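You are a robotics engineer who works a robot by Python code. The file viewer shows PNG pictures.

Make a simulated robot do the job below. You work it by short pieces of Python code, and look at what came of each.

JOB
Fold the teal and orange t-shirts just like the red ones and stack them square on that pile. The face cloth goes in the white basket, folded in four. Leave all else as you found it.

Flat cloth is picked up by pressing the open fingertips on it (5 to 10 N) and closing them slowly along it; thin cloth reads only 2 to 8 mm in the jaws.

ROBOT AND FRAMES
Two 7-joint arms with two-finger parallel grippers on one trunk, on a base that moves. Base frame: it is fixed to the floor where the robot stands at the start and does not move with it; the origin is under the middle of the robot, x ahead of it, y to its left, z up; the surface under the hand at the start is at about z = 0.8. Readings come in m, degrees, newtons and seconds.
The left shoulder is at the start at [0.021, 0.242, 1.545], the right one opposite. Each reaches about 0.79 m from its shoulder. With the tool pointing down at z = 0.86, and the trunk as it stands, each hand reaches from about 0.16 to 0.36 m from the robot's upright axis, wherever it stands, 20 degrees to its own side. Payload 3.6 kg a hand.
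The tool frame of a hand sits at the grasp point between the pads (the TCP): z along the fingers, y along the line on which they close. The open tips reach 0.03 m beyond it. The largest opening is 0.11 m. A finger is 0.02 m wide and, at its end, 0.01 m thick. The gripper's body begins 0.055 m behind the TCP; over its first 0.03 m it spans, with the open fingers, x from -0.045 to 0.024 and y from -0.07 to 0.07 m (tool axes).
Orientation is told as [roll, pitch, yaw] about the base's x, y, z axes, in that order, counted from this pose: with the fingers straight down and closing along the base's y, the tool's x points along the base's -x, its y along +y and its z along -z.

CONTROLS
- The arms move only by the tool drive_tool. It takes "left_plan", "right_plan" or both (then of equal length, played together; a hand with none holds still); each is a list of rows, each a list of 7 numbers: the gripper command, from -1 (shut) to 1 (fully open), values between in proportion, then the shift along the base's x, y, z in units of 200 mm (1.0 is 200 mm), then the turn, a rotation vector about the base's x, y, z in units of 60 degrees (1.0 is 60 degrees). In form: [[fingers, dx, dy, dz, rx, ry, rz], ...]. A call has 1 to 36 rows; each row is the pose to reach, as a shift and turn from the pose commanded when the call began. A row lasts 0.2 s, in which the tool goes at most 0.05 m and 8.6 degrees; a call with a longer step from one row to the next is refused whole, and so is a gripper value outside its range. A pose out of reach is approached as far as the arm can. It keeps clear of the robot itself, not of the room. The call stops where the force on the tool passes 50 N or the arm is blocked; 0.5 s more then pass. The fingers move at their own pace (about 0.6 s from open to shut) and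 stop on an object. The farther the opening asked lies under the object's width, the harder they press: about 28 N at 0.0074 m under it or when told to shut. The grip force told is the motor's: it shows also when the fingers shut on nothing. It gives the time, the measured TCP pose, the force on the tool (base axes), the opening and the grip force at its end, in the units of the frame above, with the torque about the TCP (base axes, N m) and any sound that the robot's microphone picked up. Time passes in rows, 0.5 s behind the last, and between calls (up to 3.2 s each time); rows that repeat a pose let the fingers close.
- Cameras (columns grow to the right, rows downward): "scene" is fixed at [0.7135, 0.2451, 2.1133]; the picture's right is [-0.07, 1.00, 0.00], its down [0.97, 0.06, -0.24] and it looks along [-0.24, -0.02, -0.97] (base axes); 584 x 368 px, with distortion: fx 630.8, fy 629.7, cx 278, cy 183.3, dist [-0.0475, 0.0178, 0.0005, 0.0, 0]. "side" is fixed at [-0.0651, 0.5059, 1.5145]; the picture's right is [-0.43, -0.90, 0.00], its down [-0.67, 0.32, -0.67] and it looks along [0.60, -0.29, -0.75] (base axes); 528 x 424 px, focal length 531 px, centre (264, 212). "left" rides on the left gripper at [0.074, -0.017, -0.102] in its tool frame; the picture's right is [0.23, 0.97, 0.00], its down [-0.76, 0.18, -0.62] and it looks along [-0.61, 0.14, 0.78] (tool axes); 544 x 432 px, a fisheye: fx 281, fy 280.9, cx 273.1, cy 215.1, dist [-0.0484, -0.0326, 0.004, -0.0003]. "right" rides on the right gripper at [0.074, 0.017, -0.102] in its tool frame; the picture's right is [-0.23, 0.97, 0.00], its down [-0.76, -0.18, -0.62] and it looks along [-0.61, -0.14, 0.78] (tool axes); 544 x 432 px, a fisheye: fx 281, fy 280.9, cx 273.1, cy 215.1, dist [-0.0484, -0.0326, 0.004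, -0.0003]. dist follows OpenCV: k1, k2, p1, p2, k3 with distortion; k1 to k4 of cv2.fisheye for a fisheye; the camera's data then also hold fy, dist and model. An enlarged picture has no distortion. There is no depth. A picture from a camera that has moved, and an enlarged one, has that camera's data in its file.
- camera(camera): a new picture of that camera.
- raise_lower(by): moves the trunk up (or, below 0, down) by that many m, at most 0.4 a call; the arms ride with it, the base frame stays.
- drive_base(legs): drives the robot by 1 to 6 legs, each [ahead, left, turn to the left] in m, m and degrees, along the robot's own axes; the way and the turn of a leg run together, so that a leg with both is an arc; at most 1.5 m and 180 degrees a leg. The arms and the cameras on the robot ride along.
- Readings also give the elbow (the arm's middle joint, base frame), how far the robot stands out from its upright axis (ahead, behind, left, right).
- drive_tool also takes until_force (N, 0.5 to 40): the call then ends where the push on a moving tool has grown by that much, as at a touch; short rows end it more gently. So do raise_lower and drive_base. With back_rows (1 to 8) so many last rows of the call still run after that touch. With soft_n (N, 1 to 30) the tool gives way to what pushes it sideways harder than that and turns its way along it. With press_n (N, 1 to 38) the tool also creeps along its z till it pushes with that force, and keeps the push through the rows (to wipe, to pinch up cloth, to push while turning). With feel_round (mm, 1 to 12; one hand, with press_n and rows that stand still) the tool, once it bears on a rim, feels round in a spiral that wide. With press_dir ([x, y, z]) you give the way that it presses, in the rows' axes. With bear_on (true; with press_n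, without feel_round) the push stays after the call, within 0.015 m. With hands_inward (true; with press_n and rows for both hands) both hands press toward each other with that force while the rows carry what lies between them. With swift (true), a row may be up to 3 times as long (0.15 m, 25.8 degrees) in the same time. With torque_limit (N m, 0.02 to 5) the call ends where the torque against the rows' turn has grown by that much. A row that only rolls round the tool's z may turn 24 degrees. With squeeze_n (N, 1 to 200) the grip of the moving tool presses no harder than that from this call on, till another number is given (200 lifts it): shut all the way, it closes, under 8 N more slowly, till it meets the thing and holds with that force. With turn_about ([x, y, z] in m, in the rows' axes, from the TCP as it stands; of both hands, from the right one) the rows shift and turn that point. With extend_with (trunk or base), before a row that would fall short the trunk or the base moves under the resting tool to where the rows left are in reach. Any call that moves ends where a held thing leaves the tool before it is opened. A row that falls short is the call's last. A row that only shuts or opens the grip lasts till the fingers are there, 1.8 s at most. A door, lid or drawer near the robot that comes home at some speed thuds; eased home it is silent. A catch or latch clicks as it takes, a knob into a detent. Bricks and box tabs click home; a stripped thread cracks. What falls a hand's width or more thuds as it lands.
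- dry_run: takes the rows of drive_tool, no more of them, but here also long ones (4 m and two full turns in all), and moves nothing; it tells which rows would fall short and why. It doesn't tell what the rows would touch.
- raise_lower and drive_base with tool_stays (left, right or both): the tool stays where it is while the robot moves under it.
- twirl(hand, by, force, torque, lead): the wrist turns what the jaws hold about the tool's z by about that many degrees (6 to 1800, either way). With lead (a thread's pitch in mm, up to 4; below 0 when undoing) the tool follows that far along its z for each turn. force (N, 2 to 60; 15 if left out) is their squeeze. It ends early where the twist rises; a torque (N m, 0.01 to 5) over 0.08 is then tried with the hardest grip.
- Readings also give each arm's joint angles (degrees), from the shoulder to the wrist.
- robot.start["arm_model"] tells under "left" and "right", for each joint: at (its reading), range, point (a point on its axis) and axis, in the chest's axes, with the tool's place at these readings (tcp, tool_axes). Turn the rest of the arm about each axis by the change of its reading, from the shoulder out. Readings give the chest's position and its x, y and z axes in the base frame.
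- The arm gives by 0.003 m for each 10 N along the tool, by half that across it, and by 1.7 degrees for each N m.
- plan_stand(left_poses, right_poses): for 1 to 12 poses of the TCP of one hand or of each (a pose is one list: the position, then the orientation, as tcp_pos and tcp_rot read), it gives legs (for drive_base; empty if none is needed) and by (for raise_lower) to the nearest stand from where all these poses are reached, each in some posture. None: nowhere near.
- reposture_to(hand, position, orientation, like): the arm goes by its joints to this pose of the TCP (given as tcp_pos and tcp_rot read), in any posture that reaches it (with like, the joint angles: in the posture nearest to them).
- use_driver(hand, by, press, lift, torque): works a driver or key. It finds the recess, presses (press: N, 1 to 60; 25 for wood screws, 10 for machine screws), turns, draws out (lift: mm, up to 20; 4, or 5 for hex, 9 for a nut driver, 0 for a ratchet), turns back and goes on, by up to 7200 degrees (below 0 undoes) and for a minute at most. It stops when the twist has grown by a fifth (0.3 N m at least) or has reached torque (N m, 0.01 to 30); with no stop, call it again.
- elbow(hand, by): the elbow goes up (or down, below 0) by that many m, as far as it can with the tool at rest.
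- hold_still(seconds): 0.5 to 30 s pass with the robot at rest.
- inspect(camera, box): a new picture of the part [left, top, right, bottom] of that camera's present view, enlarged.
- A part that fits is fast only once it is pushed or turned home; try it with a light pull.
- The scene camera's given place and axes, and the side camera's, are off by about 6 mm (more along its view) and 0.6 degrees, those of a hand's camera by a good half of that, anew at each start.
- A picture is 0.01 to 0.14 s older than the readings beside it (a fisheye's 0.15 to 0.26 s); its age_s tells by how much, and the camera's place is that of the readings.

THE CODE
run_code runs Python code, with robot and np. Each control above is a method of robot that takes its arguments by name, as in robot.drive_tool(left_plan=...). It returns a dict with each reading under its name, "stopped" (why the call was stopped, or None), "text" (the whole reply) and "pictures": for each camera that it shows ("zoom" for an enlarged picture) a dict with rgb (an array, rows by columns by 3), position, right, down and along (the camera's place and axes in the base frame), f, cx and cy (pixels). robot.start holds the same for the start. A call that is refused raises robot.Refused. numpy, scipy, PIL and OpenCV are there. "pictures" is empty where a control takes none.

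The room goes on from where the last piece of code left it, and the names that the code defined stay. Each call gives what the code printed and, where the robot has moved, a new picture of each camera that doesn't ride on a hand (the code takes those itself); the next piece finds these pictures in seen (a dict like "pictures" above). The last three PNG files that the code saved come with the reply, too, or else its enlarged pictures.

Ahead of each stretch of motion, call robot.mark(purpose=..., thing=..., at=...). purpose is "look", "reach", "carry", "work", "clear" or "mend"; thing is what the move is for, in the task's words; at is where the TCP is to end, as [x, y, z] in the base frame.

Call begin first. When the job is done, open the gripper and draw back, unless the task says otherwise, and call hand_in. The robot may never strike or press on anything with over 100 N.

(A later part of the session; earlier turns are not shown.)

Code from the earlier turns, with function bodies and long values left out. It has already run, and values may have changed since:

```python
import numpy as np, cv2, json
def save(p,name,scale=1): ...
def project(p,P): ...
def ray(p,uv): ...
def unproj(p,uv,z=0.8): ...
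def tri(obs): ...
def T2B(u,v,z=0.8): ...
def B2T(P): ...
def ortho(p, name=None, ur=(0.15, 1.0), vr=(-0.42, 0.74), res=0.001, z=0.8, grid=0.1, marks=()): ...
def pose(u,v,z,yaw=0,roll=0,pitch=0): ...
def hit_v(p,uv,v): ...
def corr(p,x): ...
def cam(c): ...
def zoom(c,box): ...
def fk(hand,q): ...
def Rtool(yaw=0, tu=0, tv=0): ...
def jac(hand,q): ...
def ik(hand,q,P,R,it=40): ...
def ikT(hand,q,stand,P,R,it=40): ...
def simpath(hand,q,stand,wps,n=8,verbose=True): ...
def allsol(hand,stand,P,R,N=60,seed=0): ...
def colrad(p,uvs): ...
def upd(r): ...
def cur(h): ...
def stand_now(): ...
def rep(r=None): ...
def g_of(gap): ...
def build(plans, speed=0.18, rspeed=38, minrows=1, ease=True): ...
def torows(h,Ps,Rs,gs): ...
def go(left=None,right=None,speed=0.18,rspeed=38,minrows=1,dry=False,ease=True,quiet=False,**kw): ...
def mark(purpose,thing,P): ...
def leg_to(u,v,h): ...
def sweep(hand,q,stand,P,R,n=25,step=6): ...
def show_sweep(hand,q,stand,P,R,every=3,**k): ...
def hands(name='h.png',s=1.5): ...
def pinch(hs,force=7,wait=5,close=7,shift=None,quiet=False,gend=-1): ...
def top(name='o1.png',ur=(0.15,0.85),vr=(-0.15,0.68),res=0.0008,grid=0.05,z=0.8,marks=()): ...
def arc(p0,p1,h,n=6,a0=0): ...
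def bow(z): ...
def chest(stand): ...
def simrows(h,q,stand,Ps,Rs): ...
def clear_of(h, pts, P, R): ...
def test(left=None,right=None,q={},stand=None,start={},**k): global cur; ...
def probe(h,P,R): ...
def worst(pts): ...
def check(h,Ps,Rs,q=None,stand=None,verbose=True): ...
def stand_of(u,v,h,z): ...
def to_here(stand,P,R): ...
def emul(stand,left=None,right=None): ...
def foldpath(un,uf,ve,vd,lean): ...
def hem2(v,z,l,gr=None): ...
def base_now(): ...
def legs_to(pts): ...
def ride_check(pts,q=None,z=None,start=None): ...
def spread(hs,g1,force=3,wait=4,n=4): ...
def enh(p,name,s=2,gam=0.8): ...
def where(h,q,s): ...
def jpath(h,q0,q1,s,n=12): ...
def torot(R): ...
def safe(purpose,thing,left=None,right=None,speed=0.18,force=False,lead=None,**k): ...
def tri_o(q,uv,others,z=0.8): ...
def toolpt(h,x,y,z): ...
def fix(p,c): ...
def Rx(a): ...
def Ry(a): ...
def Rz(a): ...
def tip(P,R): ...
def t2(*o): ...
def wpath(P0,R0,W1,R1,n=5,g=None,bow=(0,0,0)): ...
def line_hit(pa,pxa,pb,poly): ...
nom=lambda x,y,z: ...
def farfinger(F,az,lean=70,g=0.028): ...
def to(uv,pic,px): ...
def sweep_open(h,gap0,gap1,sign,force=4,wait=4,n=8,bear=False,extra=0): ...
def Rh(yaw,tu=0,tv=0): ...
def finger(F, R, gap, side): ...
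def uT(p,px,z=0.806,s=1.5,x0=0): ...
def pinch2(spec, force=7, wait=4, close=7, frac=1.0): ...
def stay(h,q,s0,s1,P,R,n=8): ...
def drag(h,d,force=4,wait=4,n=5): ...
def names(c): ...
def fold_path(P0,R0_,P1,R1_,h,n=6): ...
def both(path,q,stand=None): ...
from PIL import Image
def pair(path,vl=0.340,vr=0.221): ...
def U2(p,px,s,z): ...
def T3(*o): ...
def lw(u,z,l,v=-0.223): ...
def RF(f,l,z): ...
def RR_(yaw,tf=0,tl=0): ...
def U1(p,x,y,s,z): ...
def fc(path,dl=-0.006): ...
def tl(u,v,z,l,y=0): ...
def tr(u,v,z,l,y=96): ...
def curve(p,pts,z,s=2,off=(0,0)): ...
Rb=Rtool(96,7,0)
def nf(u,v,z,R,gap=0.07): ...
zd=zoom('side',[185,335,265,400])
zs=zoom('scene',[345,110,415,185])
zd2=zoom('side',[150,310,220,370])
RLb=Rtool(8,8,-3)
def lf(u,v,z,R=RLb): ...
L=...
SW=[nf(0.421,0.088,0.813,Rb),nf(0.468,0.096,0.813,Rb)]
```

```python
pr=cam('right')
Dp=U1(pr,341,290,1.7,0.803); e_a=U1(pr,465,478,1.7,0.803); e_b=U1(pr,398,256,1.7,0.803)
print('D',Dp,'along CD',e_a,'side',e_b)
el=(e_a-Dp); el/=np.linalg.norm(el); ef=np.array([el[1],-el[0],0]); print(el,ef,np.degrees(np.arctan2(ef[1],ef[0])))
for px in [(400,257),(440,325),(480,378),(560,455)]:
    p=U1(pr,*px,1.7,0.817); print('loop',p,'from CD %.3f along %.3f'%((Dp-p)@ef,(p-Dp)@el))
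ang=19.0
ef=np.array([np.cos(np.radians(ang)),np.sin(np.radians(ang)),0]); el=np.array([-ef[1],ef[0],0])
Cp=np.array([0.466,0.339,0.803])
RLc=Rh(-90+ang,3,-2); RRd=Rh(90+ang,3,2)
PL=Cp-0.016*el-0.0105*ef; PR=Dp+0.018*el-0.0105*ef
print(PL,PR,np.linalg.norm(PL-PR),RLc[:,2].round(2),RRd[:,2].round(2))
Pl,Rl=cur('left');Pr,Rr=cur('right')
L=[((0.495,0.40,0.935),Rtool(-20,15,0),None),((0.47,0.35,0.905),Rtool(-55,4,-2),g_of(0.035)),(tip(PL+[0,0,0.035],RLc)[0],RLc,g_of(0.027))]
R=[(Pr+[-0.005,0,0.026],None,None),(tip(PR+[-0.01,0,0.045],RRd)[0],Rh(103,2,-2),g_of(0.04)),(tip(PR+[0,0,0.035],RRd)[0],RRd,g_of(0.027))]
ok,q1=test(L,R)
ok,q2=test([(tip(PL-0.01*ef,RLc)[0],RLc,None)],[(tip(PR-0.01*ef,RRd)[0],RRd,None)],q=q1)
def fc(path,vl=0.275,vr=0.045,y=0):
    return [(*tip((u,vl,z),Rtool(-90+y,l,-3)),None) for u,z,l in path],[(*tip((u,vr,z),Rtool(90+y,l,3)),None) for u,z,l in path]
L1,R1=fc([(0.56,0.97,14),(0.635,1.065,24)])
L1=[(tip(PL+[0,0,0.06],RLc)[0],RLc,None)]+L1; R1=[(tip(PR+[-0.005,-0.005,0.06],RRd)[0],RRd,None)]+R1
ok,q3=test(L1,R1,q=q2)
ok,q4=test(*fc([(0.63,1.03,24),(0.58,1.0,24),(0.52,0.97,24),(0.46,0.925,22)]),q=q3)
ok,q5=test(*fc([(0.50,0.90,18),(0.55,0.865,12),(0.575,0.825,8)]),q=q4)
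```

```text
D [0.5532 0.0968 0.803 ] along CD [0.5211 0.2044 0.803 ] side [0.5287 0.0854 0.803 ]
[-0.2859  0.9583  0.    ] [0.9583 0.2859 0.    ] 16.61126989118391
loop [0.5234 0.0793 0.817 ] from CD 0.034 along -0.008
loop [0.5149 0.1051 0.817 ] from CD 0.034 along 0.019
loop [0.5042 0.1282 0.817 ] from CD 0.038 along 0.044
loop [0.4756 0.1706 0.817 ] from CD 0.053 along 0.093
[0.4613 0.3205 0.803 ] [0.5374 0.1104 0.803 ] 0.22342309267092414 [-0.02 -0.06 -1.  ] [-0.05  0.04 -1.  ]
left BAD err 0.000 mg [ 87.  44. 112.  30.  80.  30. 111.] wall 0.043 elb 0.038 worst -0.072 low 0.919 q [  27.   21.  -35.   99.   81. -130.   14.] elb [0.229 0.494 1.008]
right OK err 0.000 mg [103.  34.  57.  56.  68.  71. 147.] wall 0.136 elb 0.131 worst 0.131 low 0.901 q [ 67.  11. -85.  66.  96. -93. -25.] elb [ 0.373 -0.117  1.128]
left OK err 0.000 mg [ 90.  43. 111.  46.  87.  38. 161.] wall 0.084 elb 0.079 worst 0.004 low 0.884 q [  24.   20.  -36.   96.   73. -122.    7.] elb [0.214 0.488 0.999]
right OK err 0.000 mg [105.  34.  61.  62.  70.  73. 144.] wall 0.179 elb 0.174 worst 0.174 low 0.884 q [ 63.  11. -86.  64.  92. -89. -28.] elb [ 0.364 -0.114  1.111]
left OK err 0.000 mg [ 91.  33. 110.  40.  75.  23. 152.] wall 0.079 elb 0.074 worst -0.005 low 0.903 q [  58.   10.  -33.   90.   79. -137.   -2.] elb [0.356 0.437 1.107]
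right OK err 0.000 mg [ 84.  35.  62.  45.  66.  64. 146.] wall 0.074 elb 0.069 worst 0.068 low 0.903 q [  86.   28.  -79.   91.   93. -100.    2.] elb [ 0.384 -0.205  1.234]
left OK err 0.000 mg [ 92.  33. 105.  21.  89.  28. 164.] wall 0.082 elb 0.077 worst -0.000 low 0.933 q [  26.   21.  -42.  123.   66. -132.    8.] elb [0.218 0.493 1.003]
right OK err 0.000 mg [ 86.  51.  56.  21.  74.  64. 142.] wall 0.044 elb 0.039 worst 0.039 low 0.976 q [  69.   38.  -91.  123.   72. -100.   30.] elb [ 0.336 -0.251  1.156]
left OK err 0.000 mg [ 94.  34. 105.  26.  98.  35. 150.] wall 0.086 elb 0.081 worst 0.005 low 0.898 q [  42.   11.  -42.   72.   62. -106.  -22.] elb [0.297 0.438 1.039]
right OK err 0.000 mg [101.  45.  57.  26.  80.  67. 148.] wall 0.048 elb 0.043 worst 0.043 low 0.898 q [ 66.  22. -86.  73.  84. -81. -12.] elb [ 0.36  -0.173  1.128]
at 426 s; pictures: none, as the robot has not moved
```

```python
RRd=Rh(107,3,2); PR=Dp+0.018*el-0.0095*ef
L=[((0.505,0.385,0.925),Rtool(-10,16,0),None),((0.485,0.34,0.90),Rtool(-45,6,-2),g_of(0.035)),(tip(PL+[0,0,0.03],RLc)[0],RLc,g_of(0.028))]
R=[(Pr+[-0.004,0,0.028],None,None),(tip(PR+[-0.008,0,0.048],RRd)[0],Rh(103,2,-1),g_of(0.04)),(tip(PR+[0,0,0.03],RRd)[0],RRd,g_of(0.027))]
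r=safe('mend','face cloth',left=L,right=R,speed=0.12,force=True)
pl,pr=hands()
ortho(pl,'ol.png',ur=(0.40,0.52),vr=(0.26,0.38),res=0.00025,z=0.803,grid=0.01)
ortho(pr,'or.png',ur=(0.48,0.60),vr=(0.05,0.17),res=0.00025,z=0.803,grid=0.01)
a=np.concatenate([np.array(Image.open('ol.png').convert('RGB')),np.array(Image.open('or.png').convert('RGB'))],1); Image.fromarray(a).save('o2.png')
hands()
```

```text
left BAD err 0.000 mg [ 87.  44. 111.  32.  84.  33. 109.] wall 0.050 elb 0.045 worst -0.066 low 0.914 q [  28.   21.  -36.   98.   80. -128.   13.] elb [0.229 0.497 1.009]
right OK err 0.000 mg [103.  34.  57.  56.  68.  71. 148.] wall 0.136 elb 0.131 worst 0.131 low 0.904 q [ 66.  11. -85.  65.  96. -93. -24.] elb [ 0.372 -0.115  1.126]
11 rows; every row is in reach
11 rows
stopped: None t 429.2
left T [0.461  0.3218 0.8628] z-ax [-0.01 -0.07 -1.  ] yaw -71 gap 0.0274 F [0.2 0.7 0.2] elb [0.228 0.498 1.01 ] q [  27.   22.  -37.   99.   80. -127.   13.]
right T [0.5395 0.1099 0.8622] z-ax [-0.04  0.04 -1.  ] yaw 107 gap 0.0286 F [ 0.2 -0.2  0.4] elb [ 0.371 -0.116  1.125] q [ 66.  11. -85.  66.  95. -92. -24.]
stand [0.076 0.156 0.4   1.276]
at 429 s; pictures: scene, side, or.png, o2.png, h.png
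```

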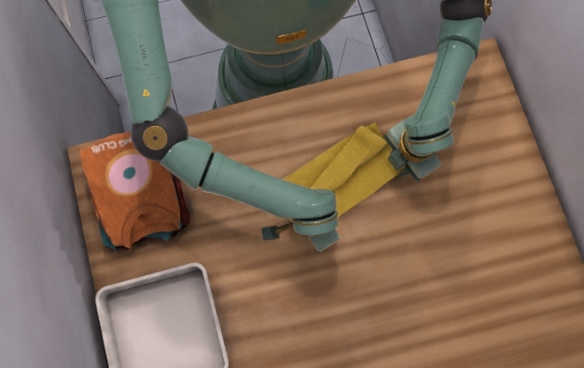

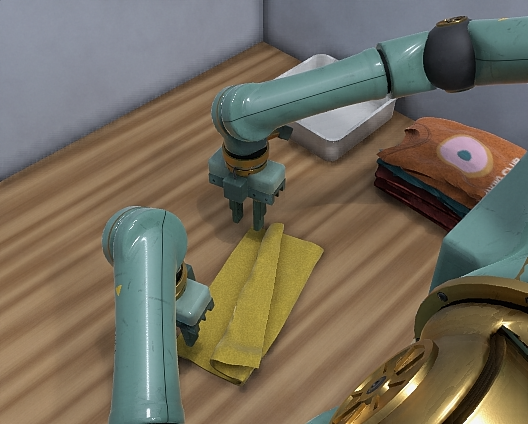

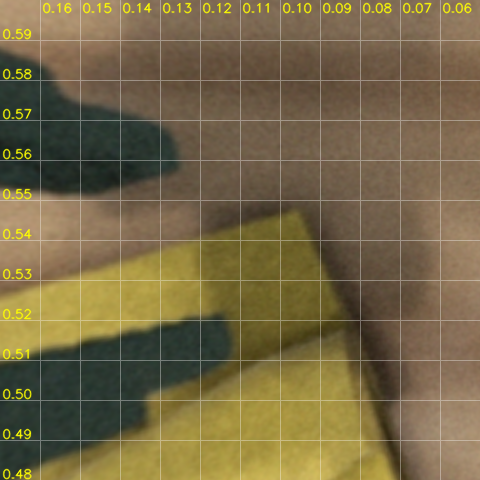

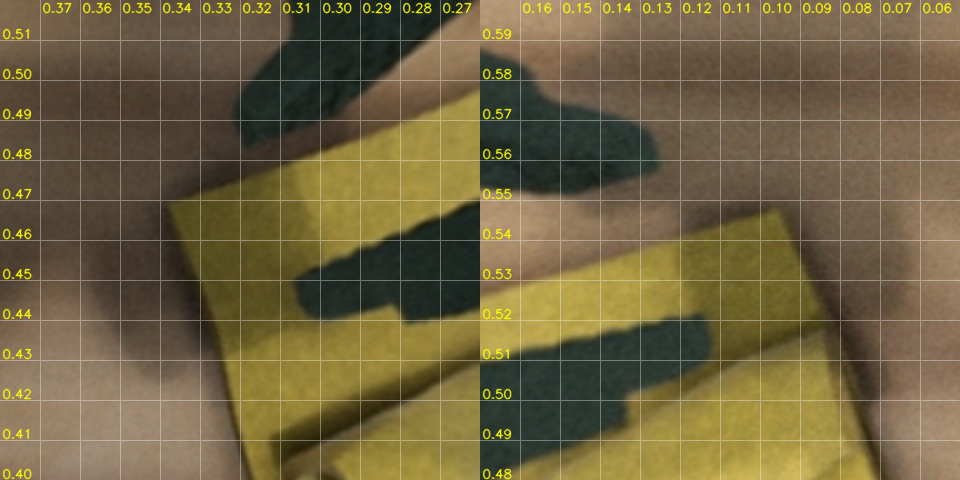

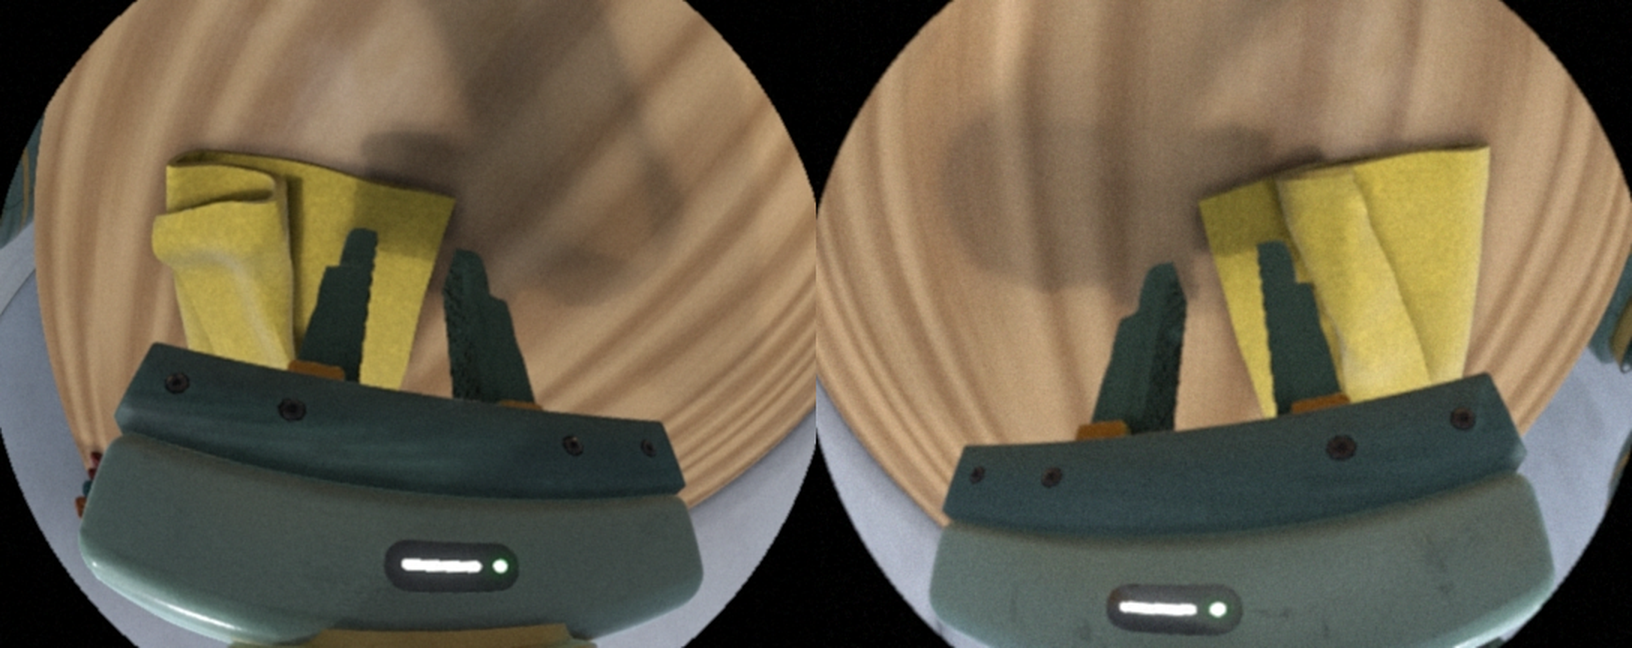

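```python
Cp=np.array([0.469,0.3375,0.803]); Dp=np.array([0.5478,0.0955,0.803])
PL=Cp-0.016*el-0.0108*ef; PR=Dp+0.018*el-0.0105*ef
r=safe('mend','face cloth',left=[(tip(PL+[0,0,0.007],RLc)[0],RLc,None)],right=[(tip(PR+[0,0,0.006],RRd)[0],RRd,None)],speed=0.06)
if r is not None:
    pinch2({'left':-1,'right':1},force=7,wait=5,close=5)
a=zoom('left',[170,70,380,250]); b=zoom('right',[170,70,380,250]); save(np.concatenate([a['rgb'],b['rgb']],1),'z.png',1.4)
print(np.linalg.norm(cur('left')[0]-cur('right')[0]))
```

```text
left OK err 0.000 mg [ 93.  43. 110.  47.  86.  39. 161.] wall 0.080 elb 0.075 worst 0.004 low 0.891 q [  27.   20.  -37.   94.   75. -122.    8.] elb [0.226 0.491 1.006]
right OK err 0.000 mg [105.  33.  62.  61.  70.  73. 146.] wall 0.181 elb 0.176 worst 0.175 low 0.890 q [ 64.  10. -85.  63.  93. -90. -26.] elb [ 0.365 -0.112  1.114]
3 rows; every row is in reach
3 rows
stopped: None t 430.2
left T [0.4645 0.3207 0.8398] z-ax [-0.01 -0.06 -1.  ] yaw -71 gap 0.0274 F [0.2 1.1 0.4] elb [0.227 0.491 1.007] q [  27.   21.  -37.   94.   75. -122.    8.]
right T [0.5332 0.1078 0.8393] z-ax [-0.05  0.04 -1.  ] yaw 107 gap 0.0286 F [ 0.5 -0.2  0.7] elb [ 0.365 -0.111  1.114] q [ 63.  10. -85.  63.  93. -90. -26.]
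stand [0.076 0.156 0.4   1.276]
stopped: None t 437.6
left T [0.4555 0.3166 0.8374] z-ax [-0.02 -0.06 -1.  ] yaw -71 gap 0.0081 F [0.7 1.1 5.3] elb [0.222 0.492 1.005] q [  26.   21.  -38.   96.   74. -122.    9.]
right T [0.5225 0.1056 0.8348] z-ax [-0.05  0.04 -1.  ] yaw 107 gap 0.0031 F [0.1 0.8 7. ] elb [ 0.361 -0.12   1.11 ] q [ 62.  12. -86.  66.  92. -90. -24.]
stand [0.075 0.156 0.4   1.276]
{'left': 8.8, 'right': 28.4}
0.22142179206211837
at 438 s; pictures: scene, side, z.png
```

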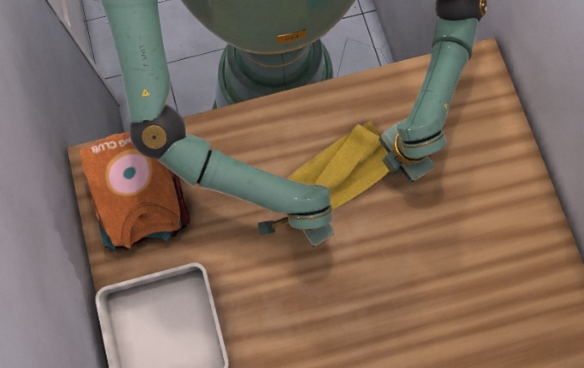

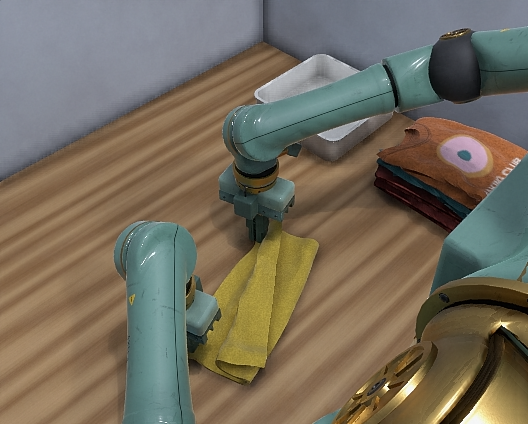

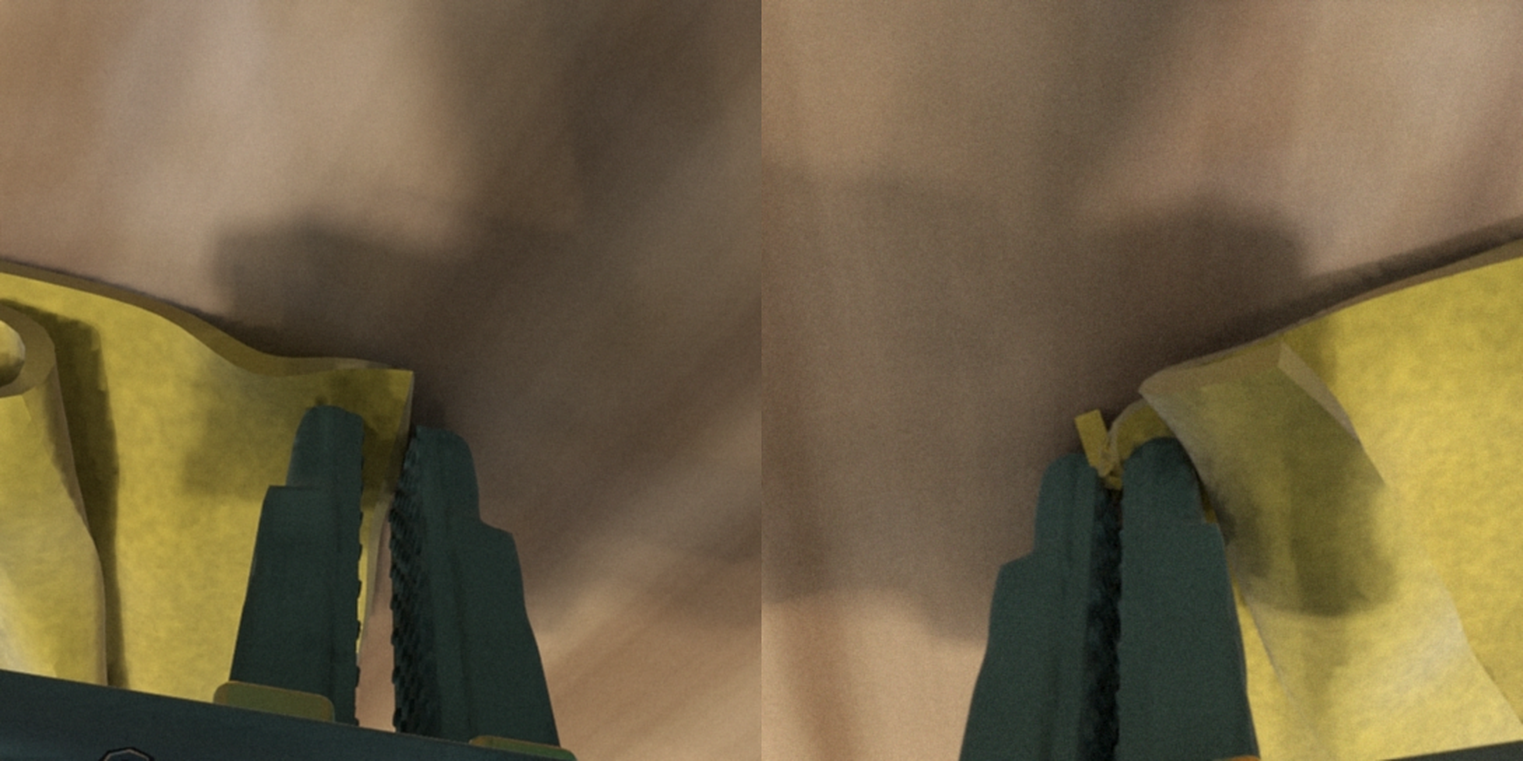

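```python
pl=cam('left'); zl=zoom('left',[220,120,330,215]); enh(zl,'a.png',1.6)
ortho(pl,'ol.png',ur=(0.39,0.51),vr=(0.26,0.38),res=0.00025,z=0.804,grid=0.01)
print(pl.keys())
```

```text
dict_keys(['position', 'right', 'down', 'along', 'f', 'cx', 'cy', 'fy', 'dist', 'model', 'age_s', 'rgb'])
at 438 s; pictures: a.png, ol.png
```

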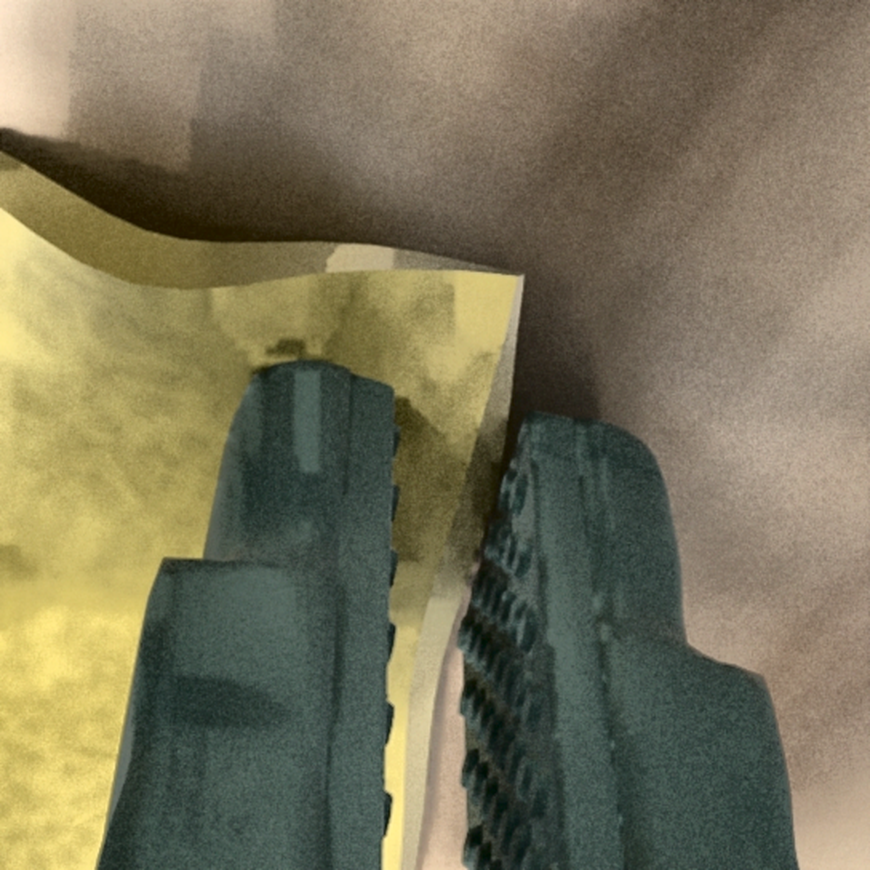

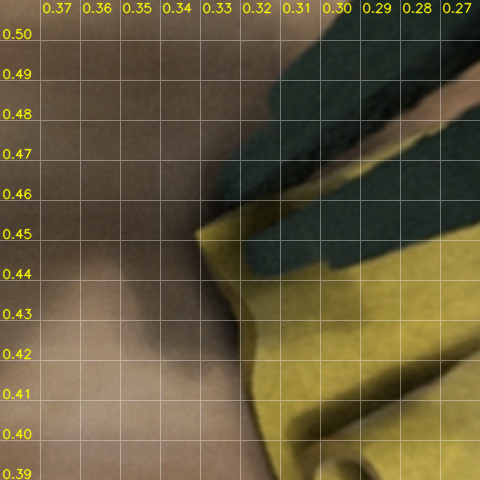

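```python
Cp=np.array([0.452,0.331,0.803]); PL=Cp-0.016*el-0.0155*ef
RLc=Rh(-70,2,-2.5)
Pl,Rl=cur('left')
L=[(Pl+[0,0,0.008],None,g_of(0.012)),(tip(PL+[0,0,0.013],RLc)[0],RLc,g_of(0.037)),(tip(PL+[0,0,0.008],RLc)[0],RLc,None)]
r=safe('mend','face cloth',left=L,speed=0.05)
a=zoom('left',[170,70,380,250]); save(a,'z.png',1.4)
```

```text
left OK err 0.000 mg [ 91.  44. 109.  46.  87.  39. 158.] wall 0.082 elb 0.077 worst 0.008 low 0.892 q [  25.   21.  -38.   98.   76. -125.   13.] elb [0.217 0.492 1.002]
3 rows; every row is in reach
3 rows
stopped: None t 438.6
left T [0.4423 0.3131 0.8388] z-ax [-0.03 -0.05 -1.  ] yaw -70 gap 0.0372 F [0.1 0.5 0.5] elb [0.216 0.494 1.002] q [  25.   21.  -39.   98.   76. -124.   13.]
right T [0.5226 0.1055 0.8349] z-ax [-0.05  0.04 -1.  ] yaw 107 gap 0.0031 F [0.1 0.6 6.9] elb [ 0.361 -0.12   1.11 ] q [ 62.  12. -86.  66.  92. -90. -24.]
stand [0.075 0.156 0.4   1.276]
at 439 s; pictures: scene, side, z.png
```

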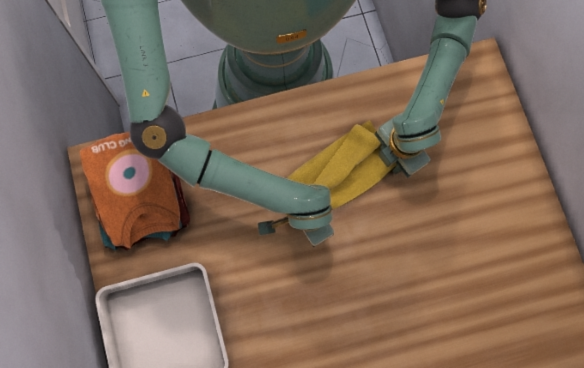

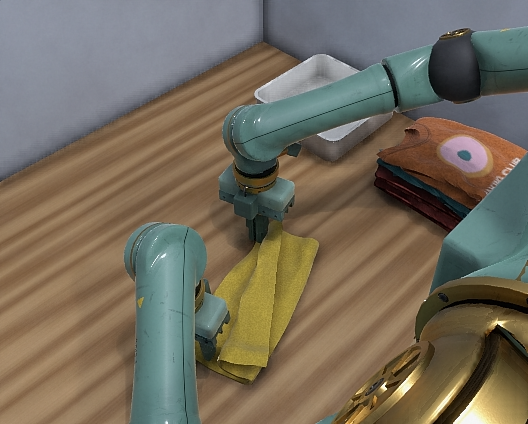

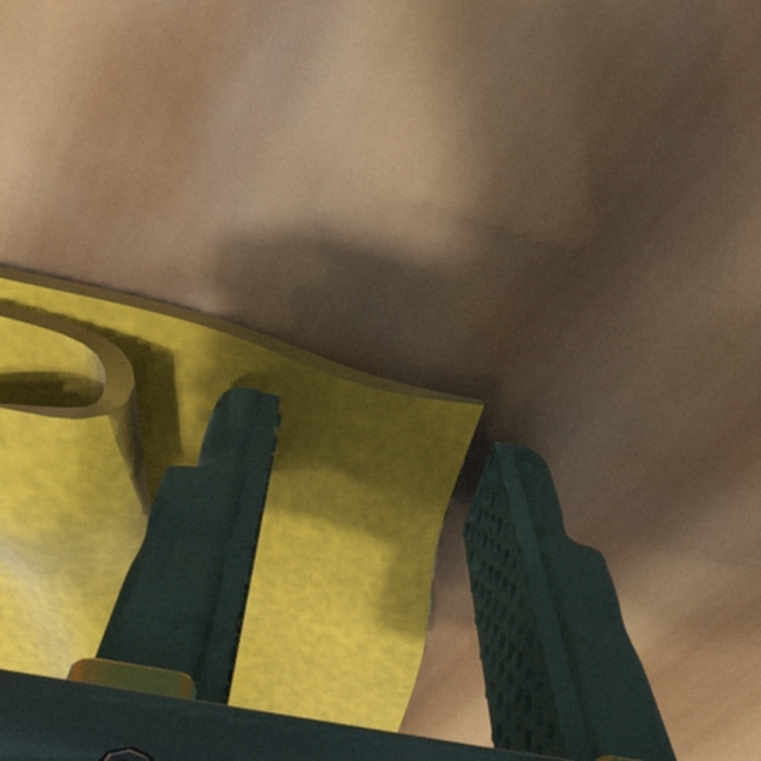

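```python
mark('mend','face cloth',(0.428,0.308,0.836))
pinch2({'left':-1},force=9,wait=5,close=7)
a=zoom('left',[170,70,380,250]); save(a,'z.png',1.4)
print(np.linalg.norm(cur('left')[0]-cur('right')[0]))
```

```text
stopped: None t 446.1
left T [0.4283 0.307  0.8352] z-ax [-0.02 -0.05 -1.  ] yaw -70 gap 0.0077 F [0.9 0.8 8.7] elb [0.207 0.495 0.999] q [  23.   21.  -40.  100.   74. -124.   15.]
right T [0.5224 0.1055 0.8349] z-ax [-0.05  0.04 -1.  ] yaw 107 gap 0.0031 F [0.5 0.9 6.6] elb [ 0.361 -0.12   1.11 ] q [ 62.  12. -86.  66.  92. -90. -24.]
stand [0.075 0.156 0.4   1.276]
{'left': 10.8}
0.22238781441436942
at 446 s; pictures: scene, side, z.png
```

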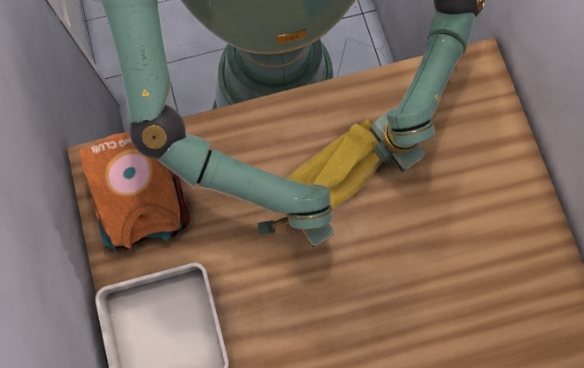

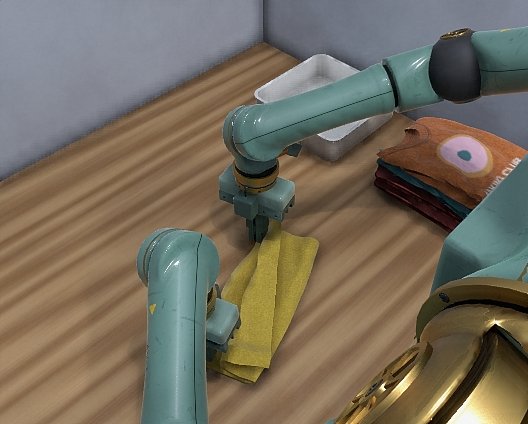

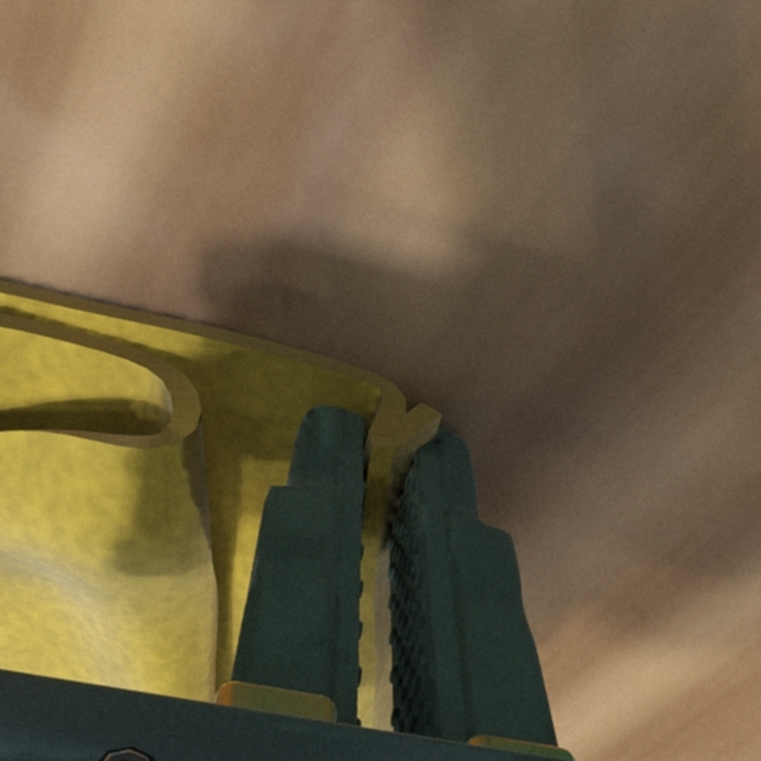

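```python
Pl,Rl=cur('left');Pr,Rr=cur('right')
def fc(path,vl=0.278,vr=0.050,y=0,dl=0,dzl=0):
    return [(*tip((u+dl,vl,z+dzl),Rtool(-90+y,l,-3)),None) for u,z,l in path],[(*tip((u,vr,z),Rtool(90+y,l,3)),None) for u,z,l in path]
L=[(Pl+[0.004,0,0.05],None,None),(*tip((0.50,0.295,0.95),Rtool(-79,10,-3)),None)]+fc([(0.625,1.07,24)])[0]
R=[(Pr+[-0.002,-0.004,0.05],None,None),(*tip((0.545,0.073,0.95),Rtool(101,8,3)),None)]+fc([(0.625,1.07,24)])[1]
r=safe('mend','face cloth',left=L,right=R,speed=0.14)
hands()
save(zoom('side',[60,100,360,380]),'s.png',1.8)
zs=zoom('scene',[260,150,500,320]); enh(zs,'a.png',1.6)
```

```text
left BAD err 0.000 mg [ 90.  34. 107.  33.  70.  18. 143.] wall 0.070 elb 0.065 worst -0.005 low 0.902 q [  58.   11.  -34.   93.   82. -140.    1.] elb [0.353 0.443 1.107]
right OK err 0.000 mg [ 84.  36.  62.  48.  67.  62. 150.] wall 0.087 elb 0.082 worst 0.079 low 0.902 q [  86.   28.  -78.   93.   94. -102.    5.] elb [ 0.383 -0.205  1.235]
12 rows; every row is in reach
NOT RUN
at 446 s; pictures: scene, side, h.png, s.png, a.png
```

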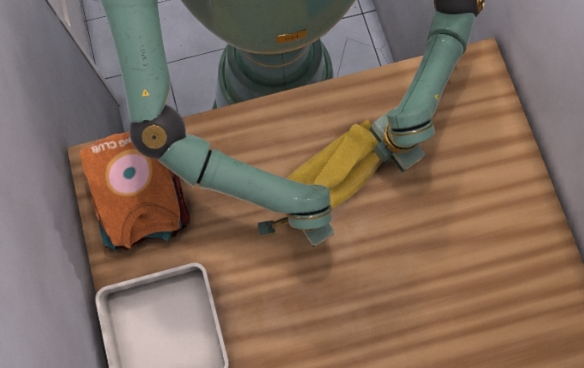

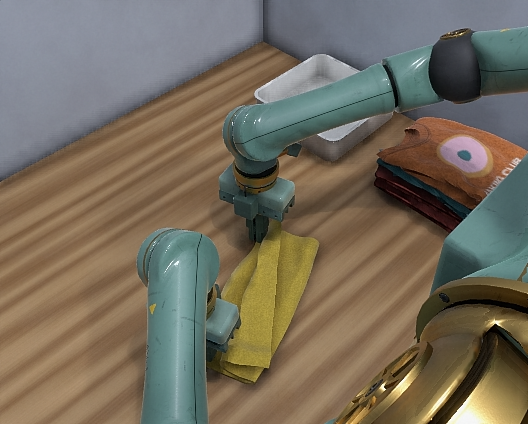

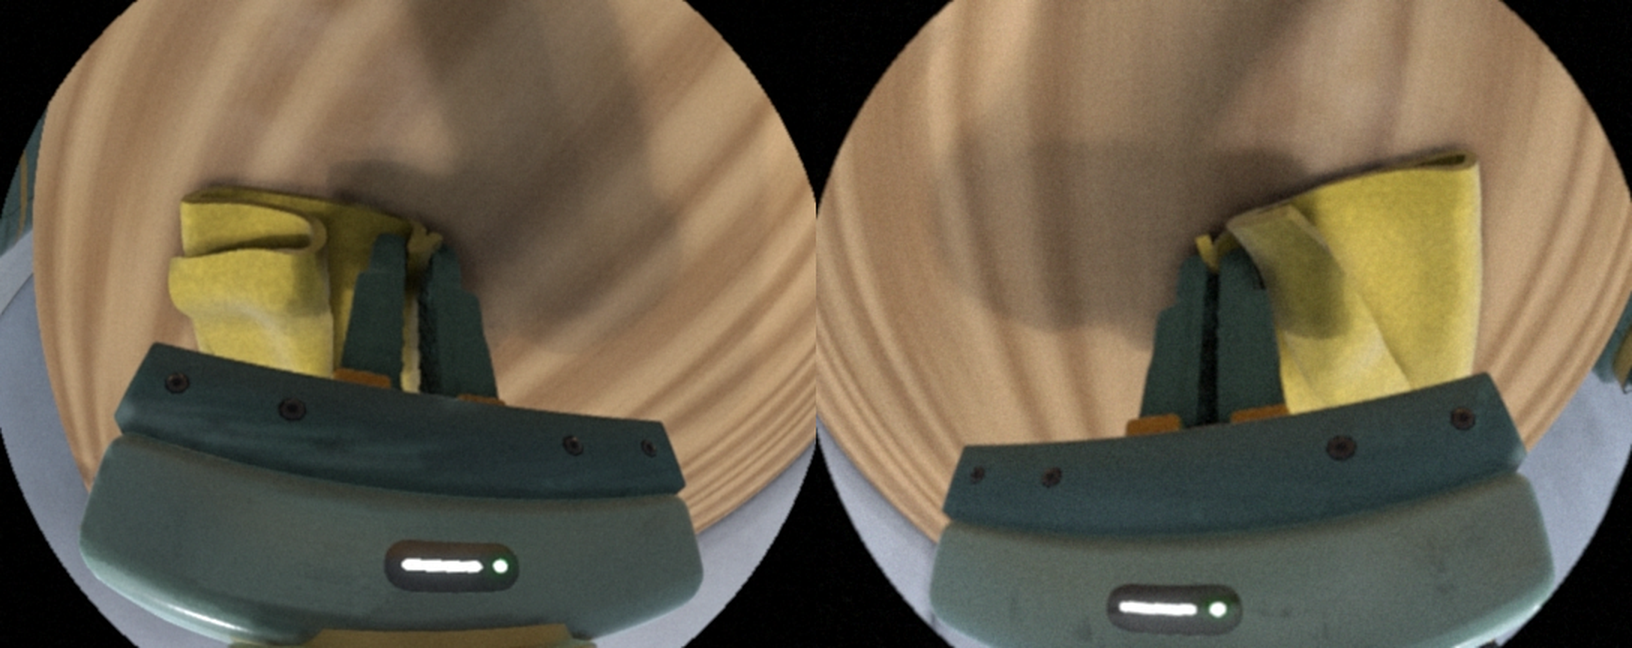

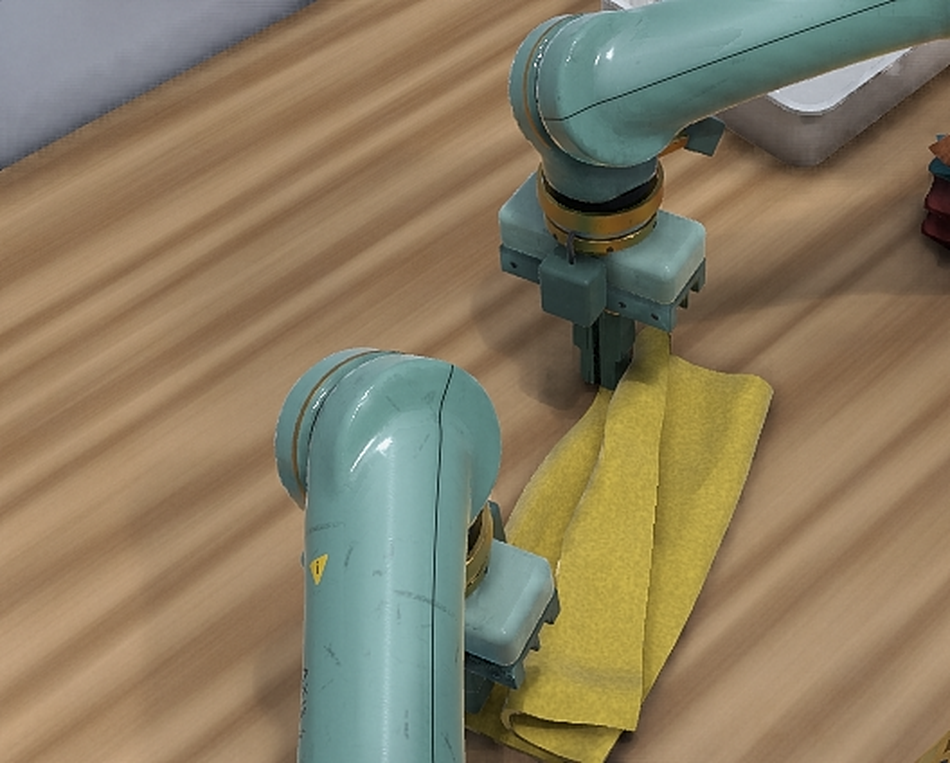

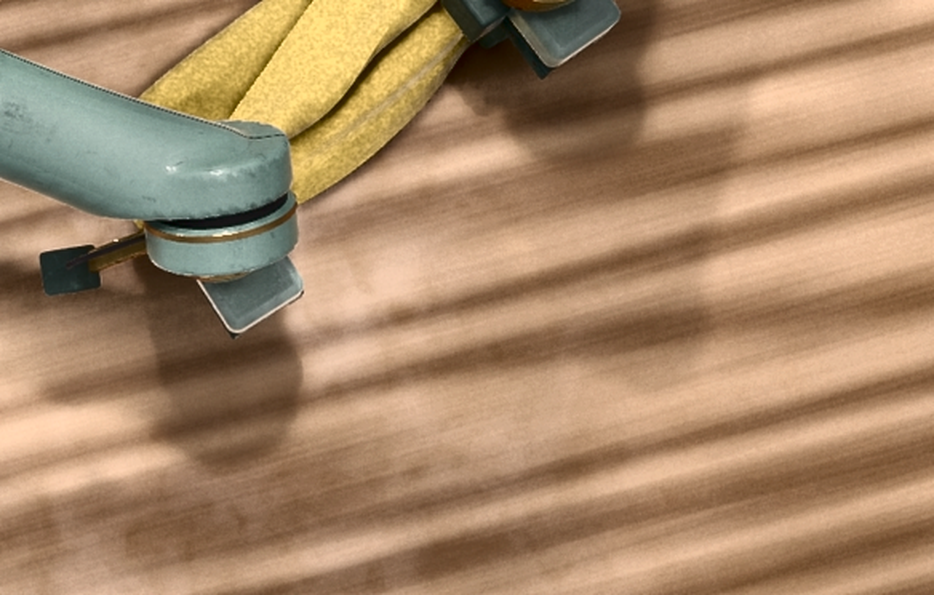

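```python
L=[(Pl+[0.018,-0.002,0.04],Rh(-72,3,3),None),(*tip((0.53,0.287,0.94),Rtool(-82,17,-3)),None)]+fc([(0.638,1.07,28)])[0]
R=[(Pr+[0.002,-0.011,0.04],None,None),(*tip((0.56,0.062,0.94),Rtool(98,12,3)),None)]+fc([(0.638,1.07,28)])[1]
r=safe('mend','face cloth',left=L,right=R,speed=0.14)
hands()
save(zoom('side',[60,100,360,380]),'s.png',1.8)
zs=zoom('scene',[260,150,500,320]); enh(zs,'a.png',1.6)
```

```text
left OK err 0.000 mg [ 90.  36. 107.  36.  87.  31. 154.] wall 0.078 elb 0.073 worst 0.003 low 0.903 q [  58.   13.  -36.   93.   75. -131.   -4.] elb [0.353 0.452 1.108]
right OK err 0.000 mg [ 85.  36.  62.  48.  68.  65. 150.] wall 0.085 elb 0.080 worst 0.078 low 0.900 q [ 85.  28. -78.  93.  88. -99.   4.] elb [ 0.382 -0.205  1.23 ]
12 rows; every row is in reach
12 rows
stopped: None t 449.7
left T [0.6233 0.2797 1.0923] z-ax [ 0.46 -0.05 -0.88] yaw -89 gap 0.0057 F [ 0.2 -0.6 -0.1] elb [0.353 0.454 1.107] q [  57.   13.  -37.   94.   76. -131.   -4.]
right T [0.6238 0.0477 1.0933] z-ax [ 0.46  0.05 -0.88] yaw 89 gap 0.003 F [-0.2  1.7  0. ] elb [ 0.382 -0.206  1.227] q [ 84.  28. -78.  93.  88. -99.   4.]
stand [0.076 0.156 0.4   1.276]
at 451 s; pictures: scene, side, h.png, s.png, a.png
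```

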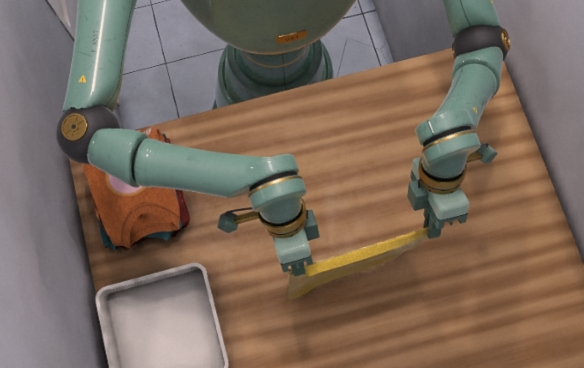

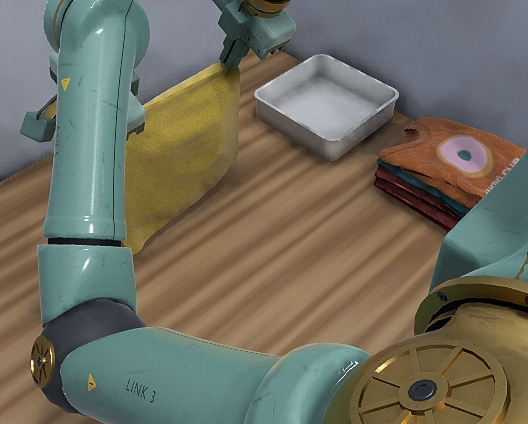

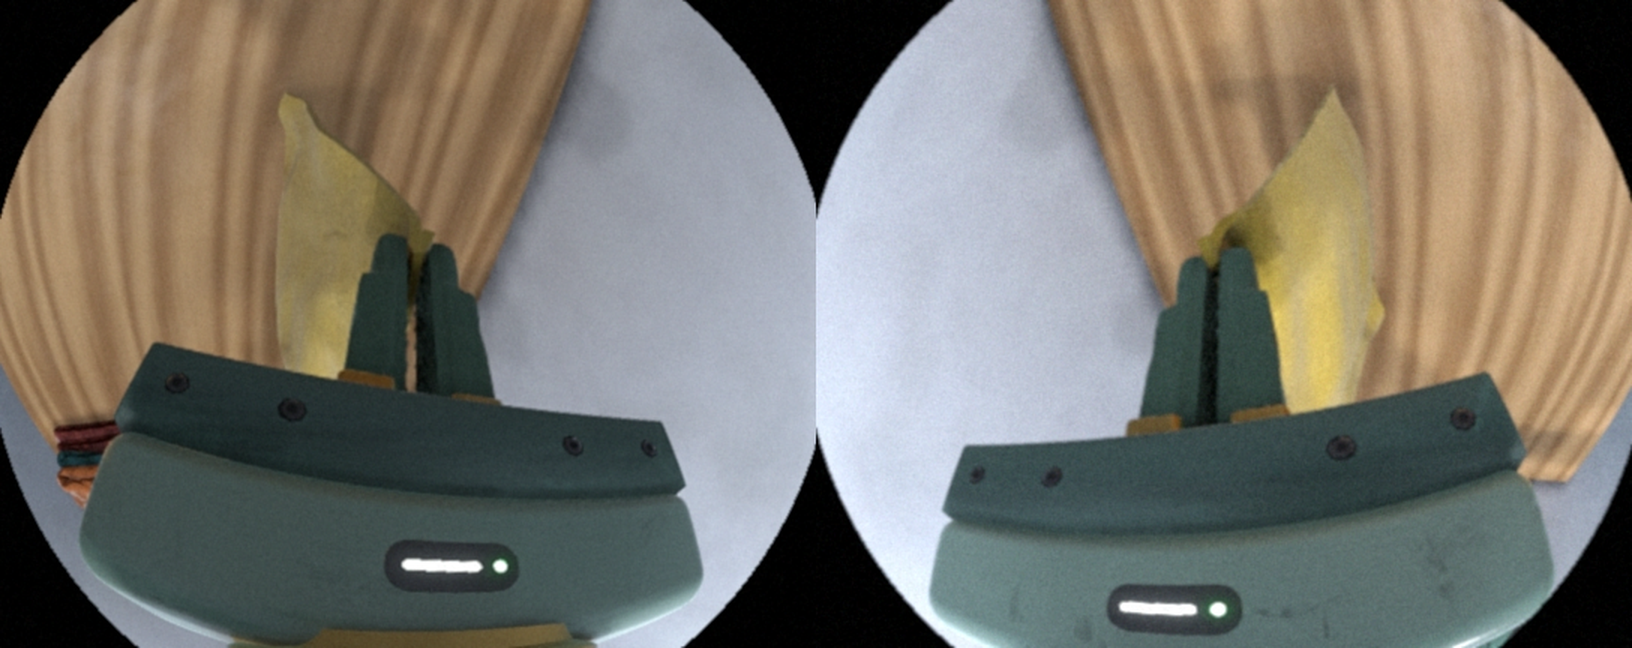

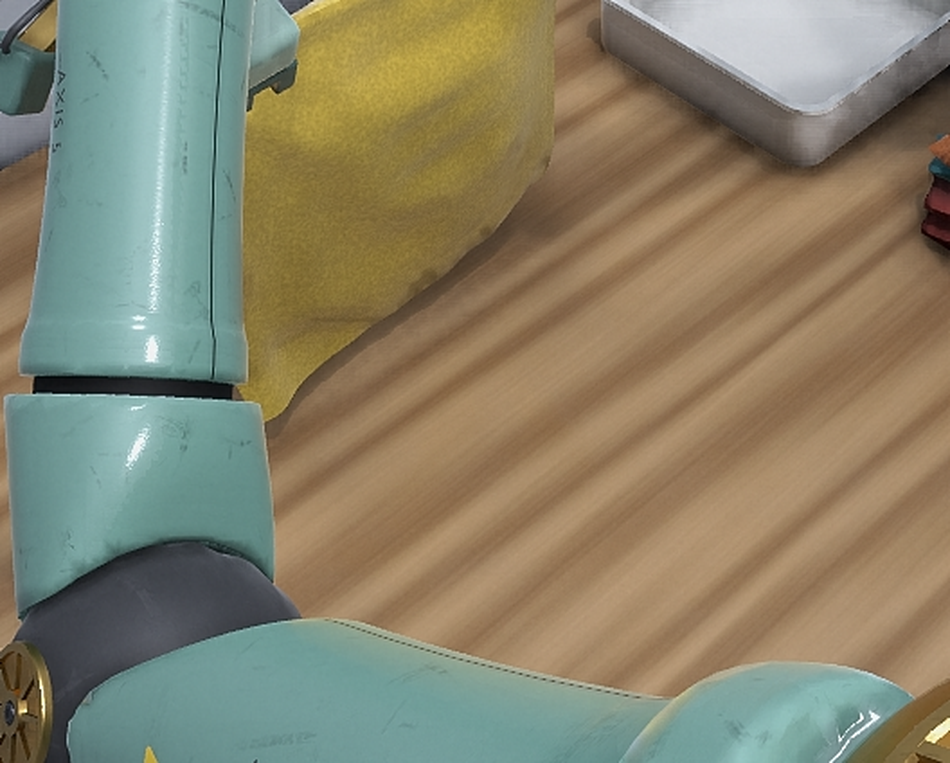

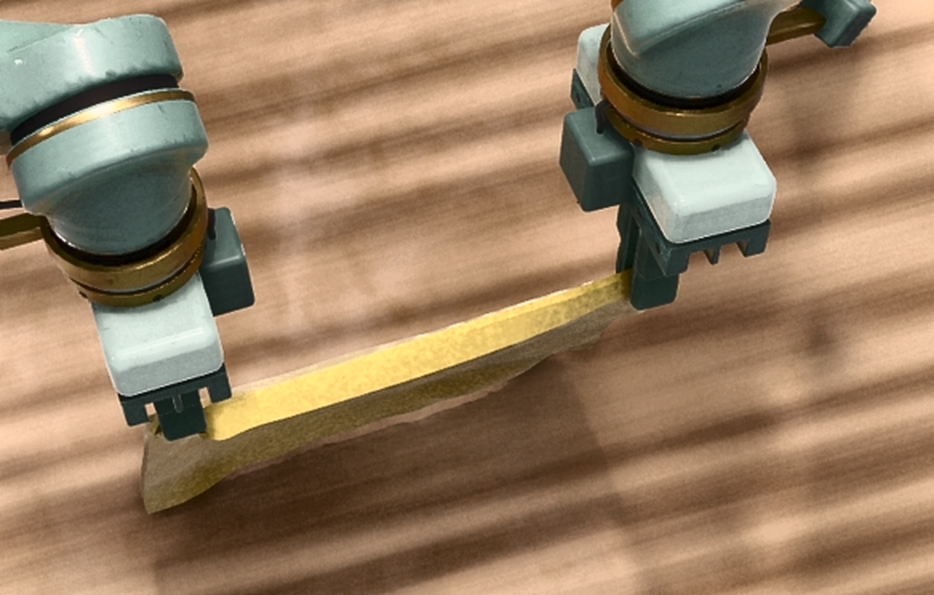

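```python
pl,pr=cam('left'),cam('right')
print('A',T3((pr,1333-816,90,1.5),(zs,148,512,1.6)),'B',T3((pl,287,95,1.5),(pr,1383-816,315,1.5)))
L,R=fc([(0.632,1.048,27),(0.595,1.03,27),(0.545,1.0,27),(0.495,0.96,26),(0.465,0.925,24)],vl=0.277,vr=0.050)
ok,_=test(L,R)
```

```text
A (array([0.663, 0.032, 0.804]), array([0.0092, 0.0092])) B (array([0.632, 0.283, 0.828]), array([0.0089, 0.0089]))
left OK err 0.000 mg [ 94.  36. 102.  21.  89.  30. 163.] wall 0.067 elb 0.062 worst -0.002 low 0.942 q [  28.   24.  -45.  123.   64. -127.    8.] elb [0.226 0.508 1.012]
right OK err 0.000 mg [ 87.  51.  57.  21.  78.  62. 142.] wall 0.048 elb 0.043 worst 0.043 low 0.973 q [  67.   37.  -90.  123.   70. -101.   30.] elb [ 0.335 -0.247  1.149]
at 453 s; pictures: none, as the robot has not moved
```

```python
r=safe('work','face cloth',left=L,right=R,speed=0.11)
top('t.png',(0.35,0.7),(-0.02,0.36),res=0.0005,grid=0.02,z=0.803)
pl,pr=hands()
save(zoom('side',[100,150,360,380]),'s.png',1.8)
```

```text
left OK err 0.000 mg [ 94.  36. 102.  21.  89.  30. 163.] wall 0.066 elb 0.061 worst -0.002 low 0.943 q [  28.   24.  -45.  123.   64. -127.    8.] elb [0.226 0.509 1.013]
right OK err 0.000 mg [ 87.  51.  57.  21.  77.  62. 142.] wall 0.048 elb 0.043 worst 0.043 low 0.973 q [  67.   37.  -90.  123.   70. -101.   30.] elb [ 0.335 -0.247  1.149]
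11 rows; every row is in reach
11 rows
stopped: None t 455.4
left T [0.4524 0.2791 0.9528] z-ax [ 0.41 -0.05 -0.91] yaw -89 gap 0.0057 F [0.2 0.6 0.3] elb [0.228 0.511 1.014] q [  28.   25.  -46.  124.   64. -127.    9.]
right T [0.4533 0.0491 0.9525] z-ax [ 0.41  0.05 -0.91] yaw 89 gap 0.0029 F [-0.2  0.7 -0.3] elb [ 0.336 -0.246  1.149] q [  67.   36.  -90.  123.   70. -102.   31.]
stand [0.076 0.156 0.4   1.276]
at 456 s; pictures: scene, side, t.png, h.png, s.png
```

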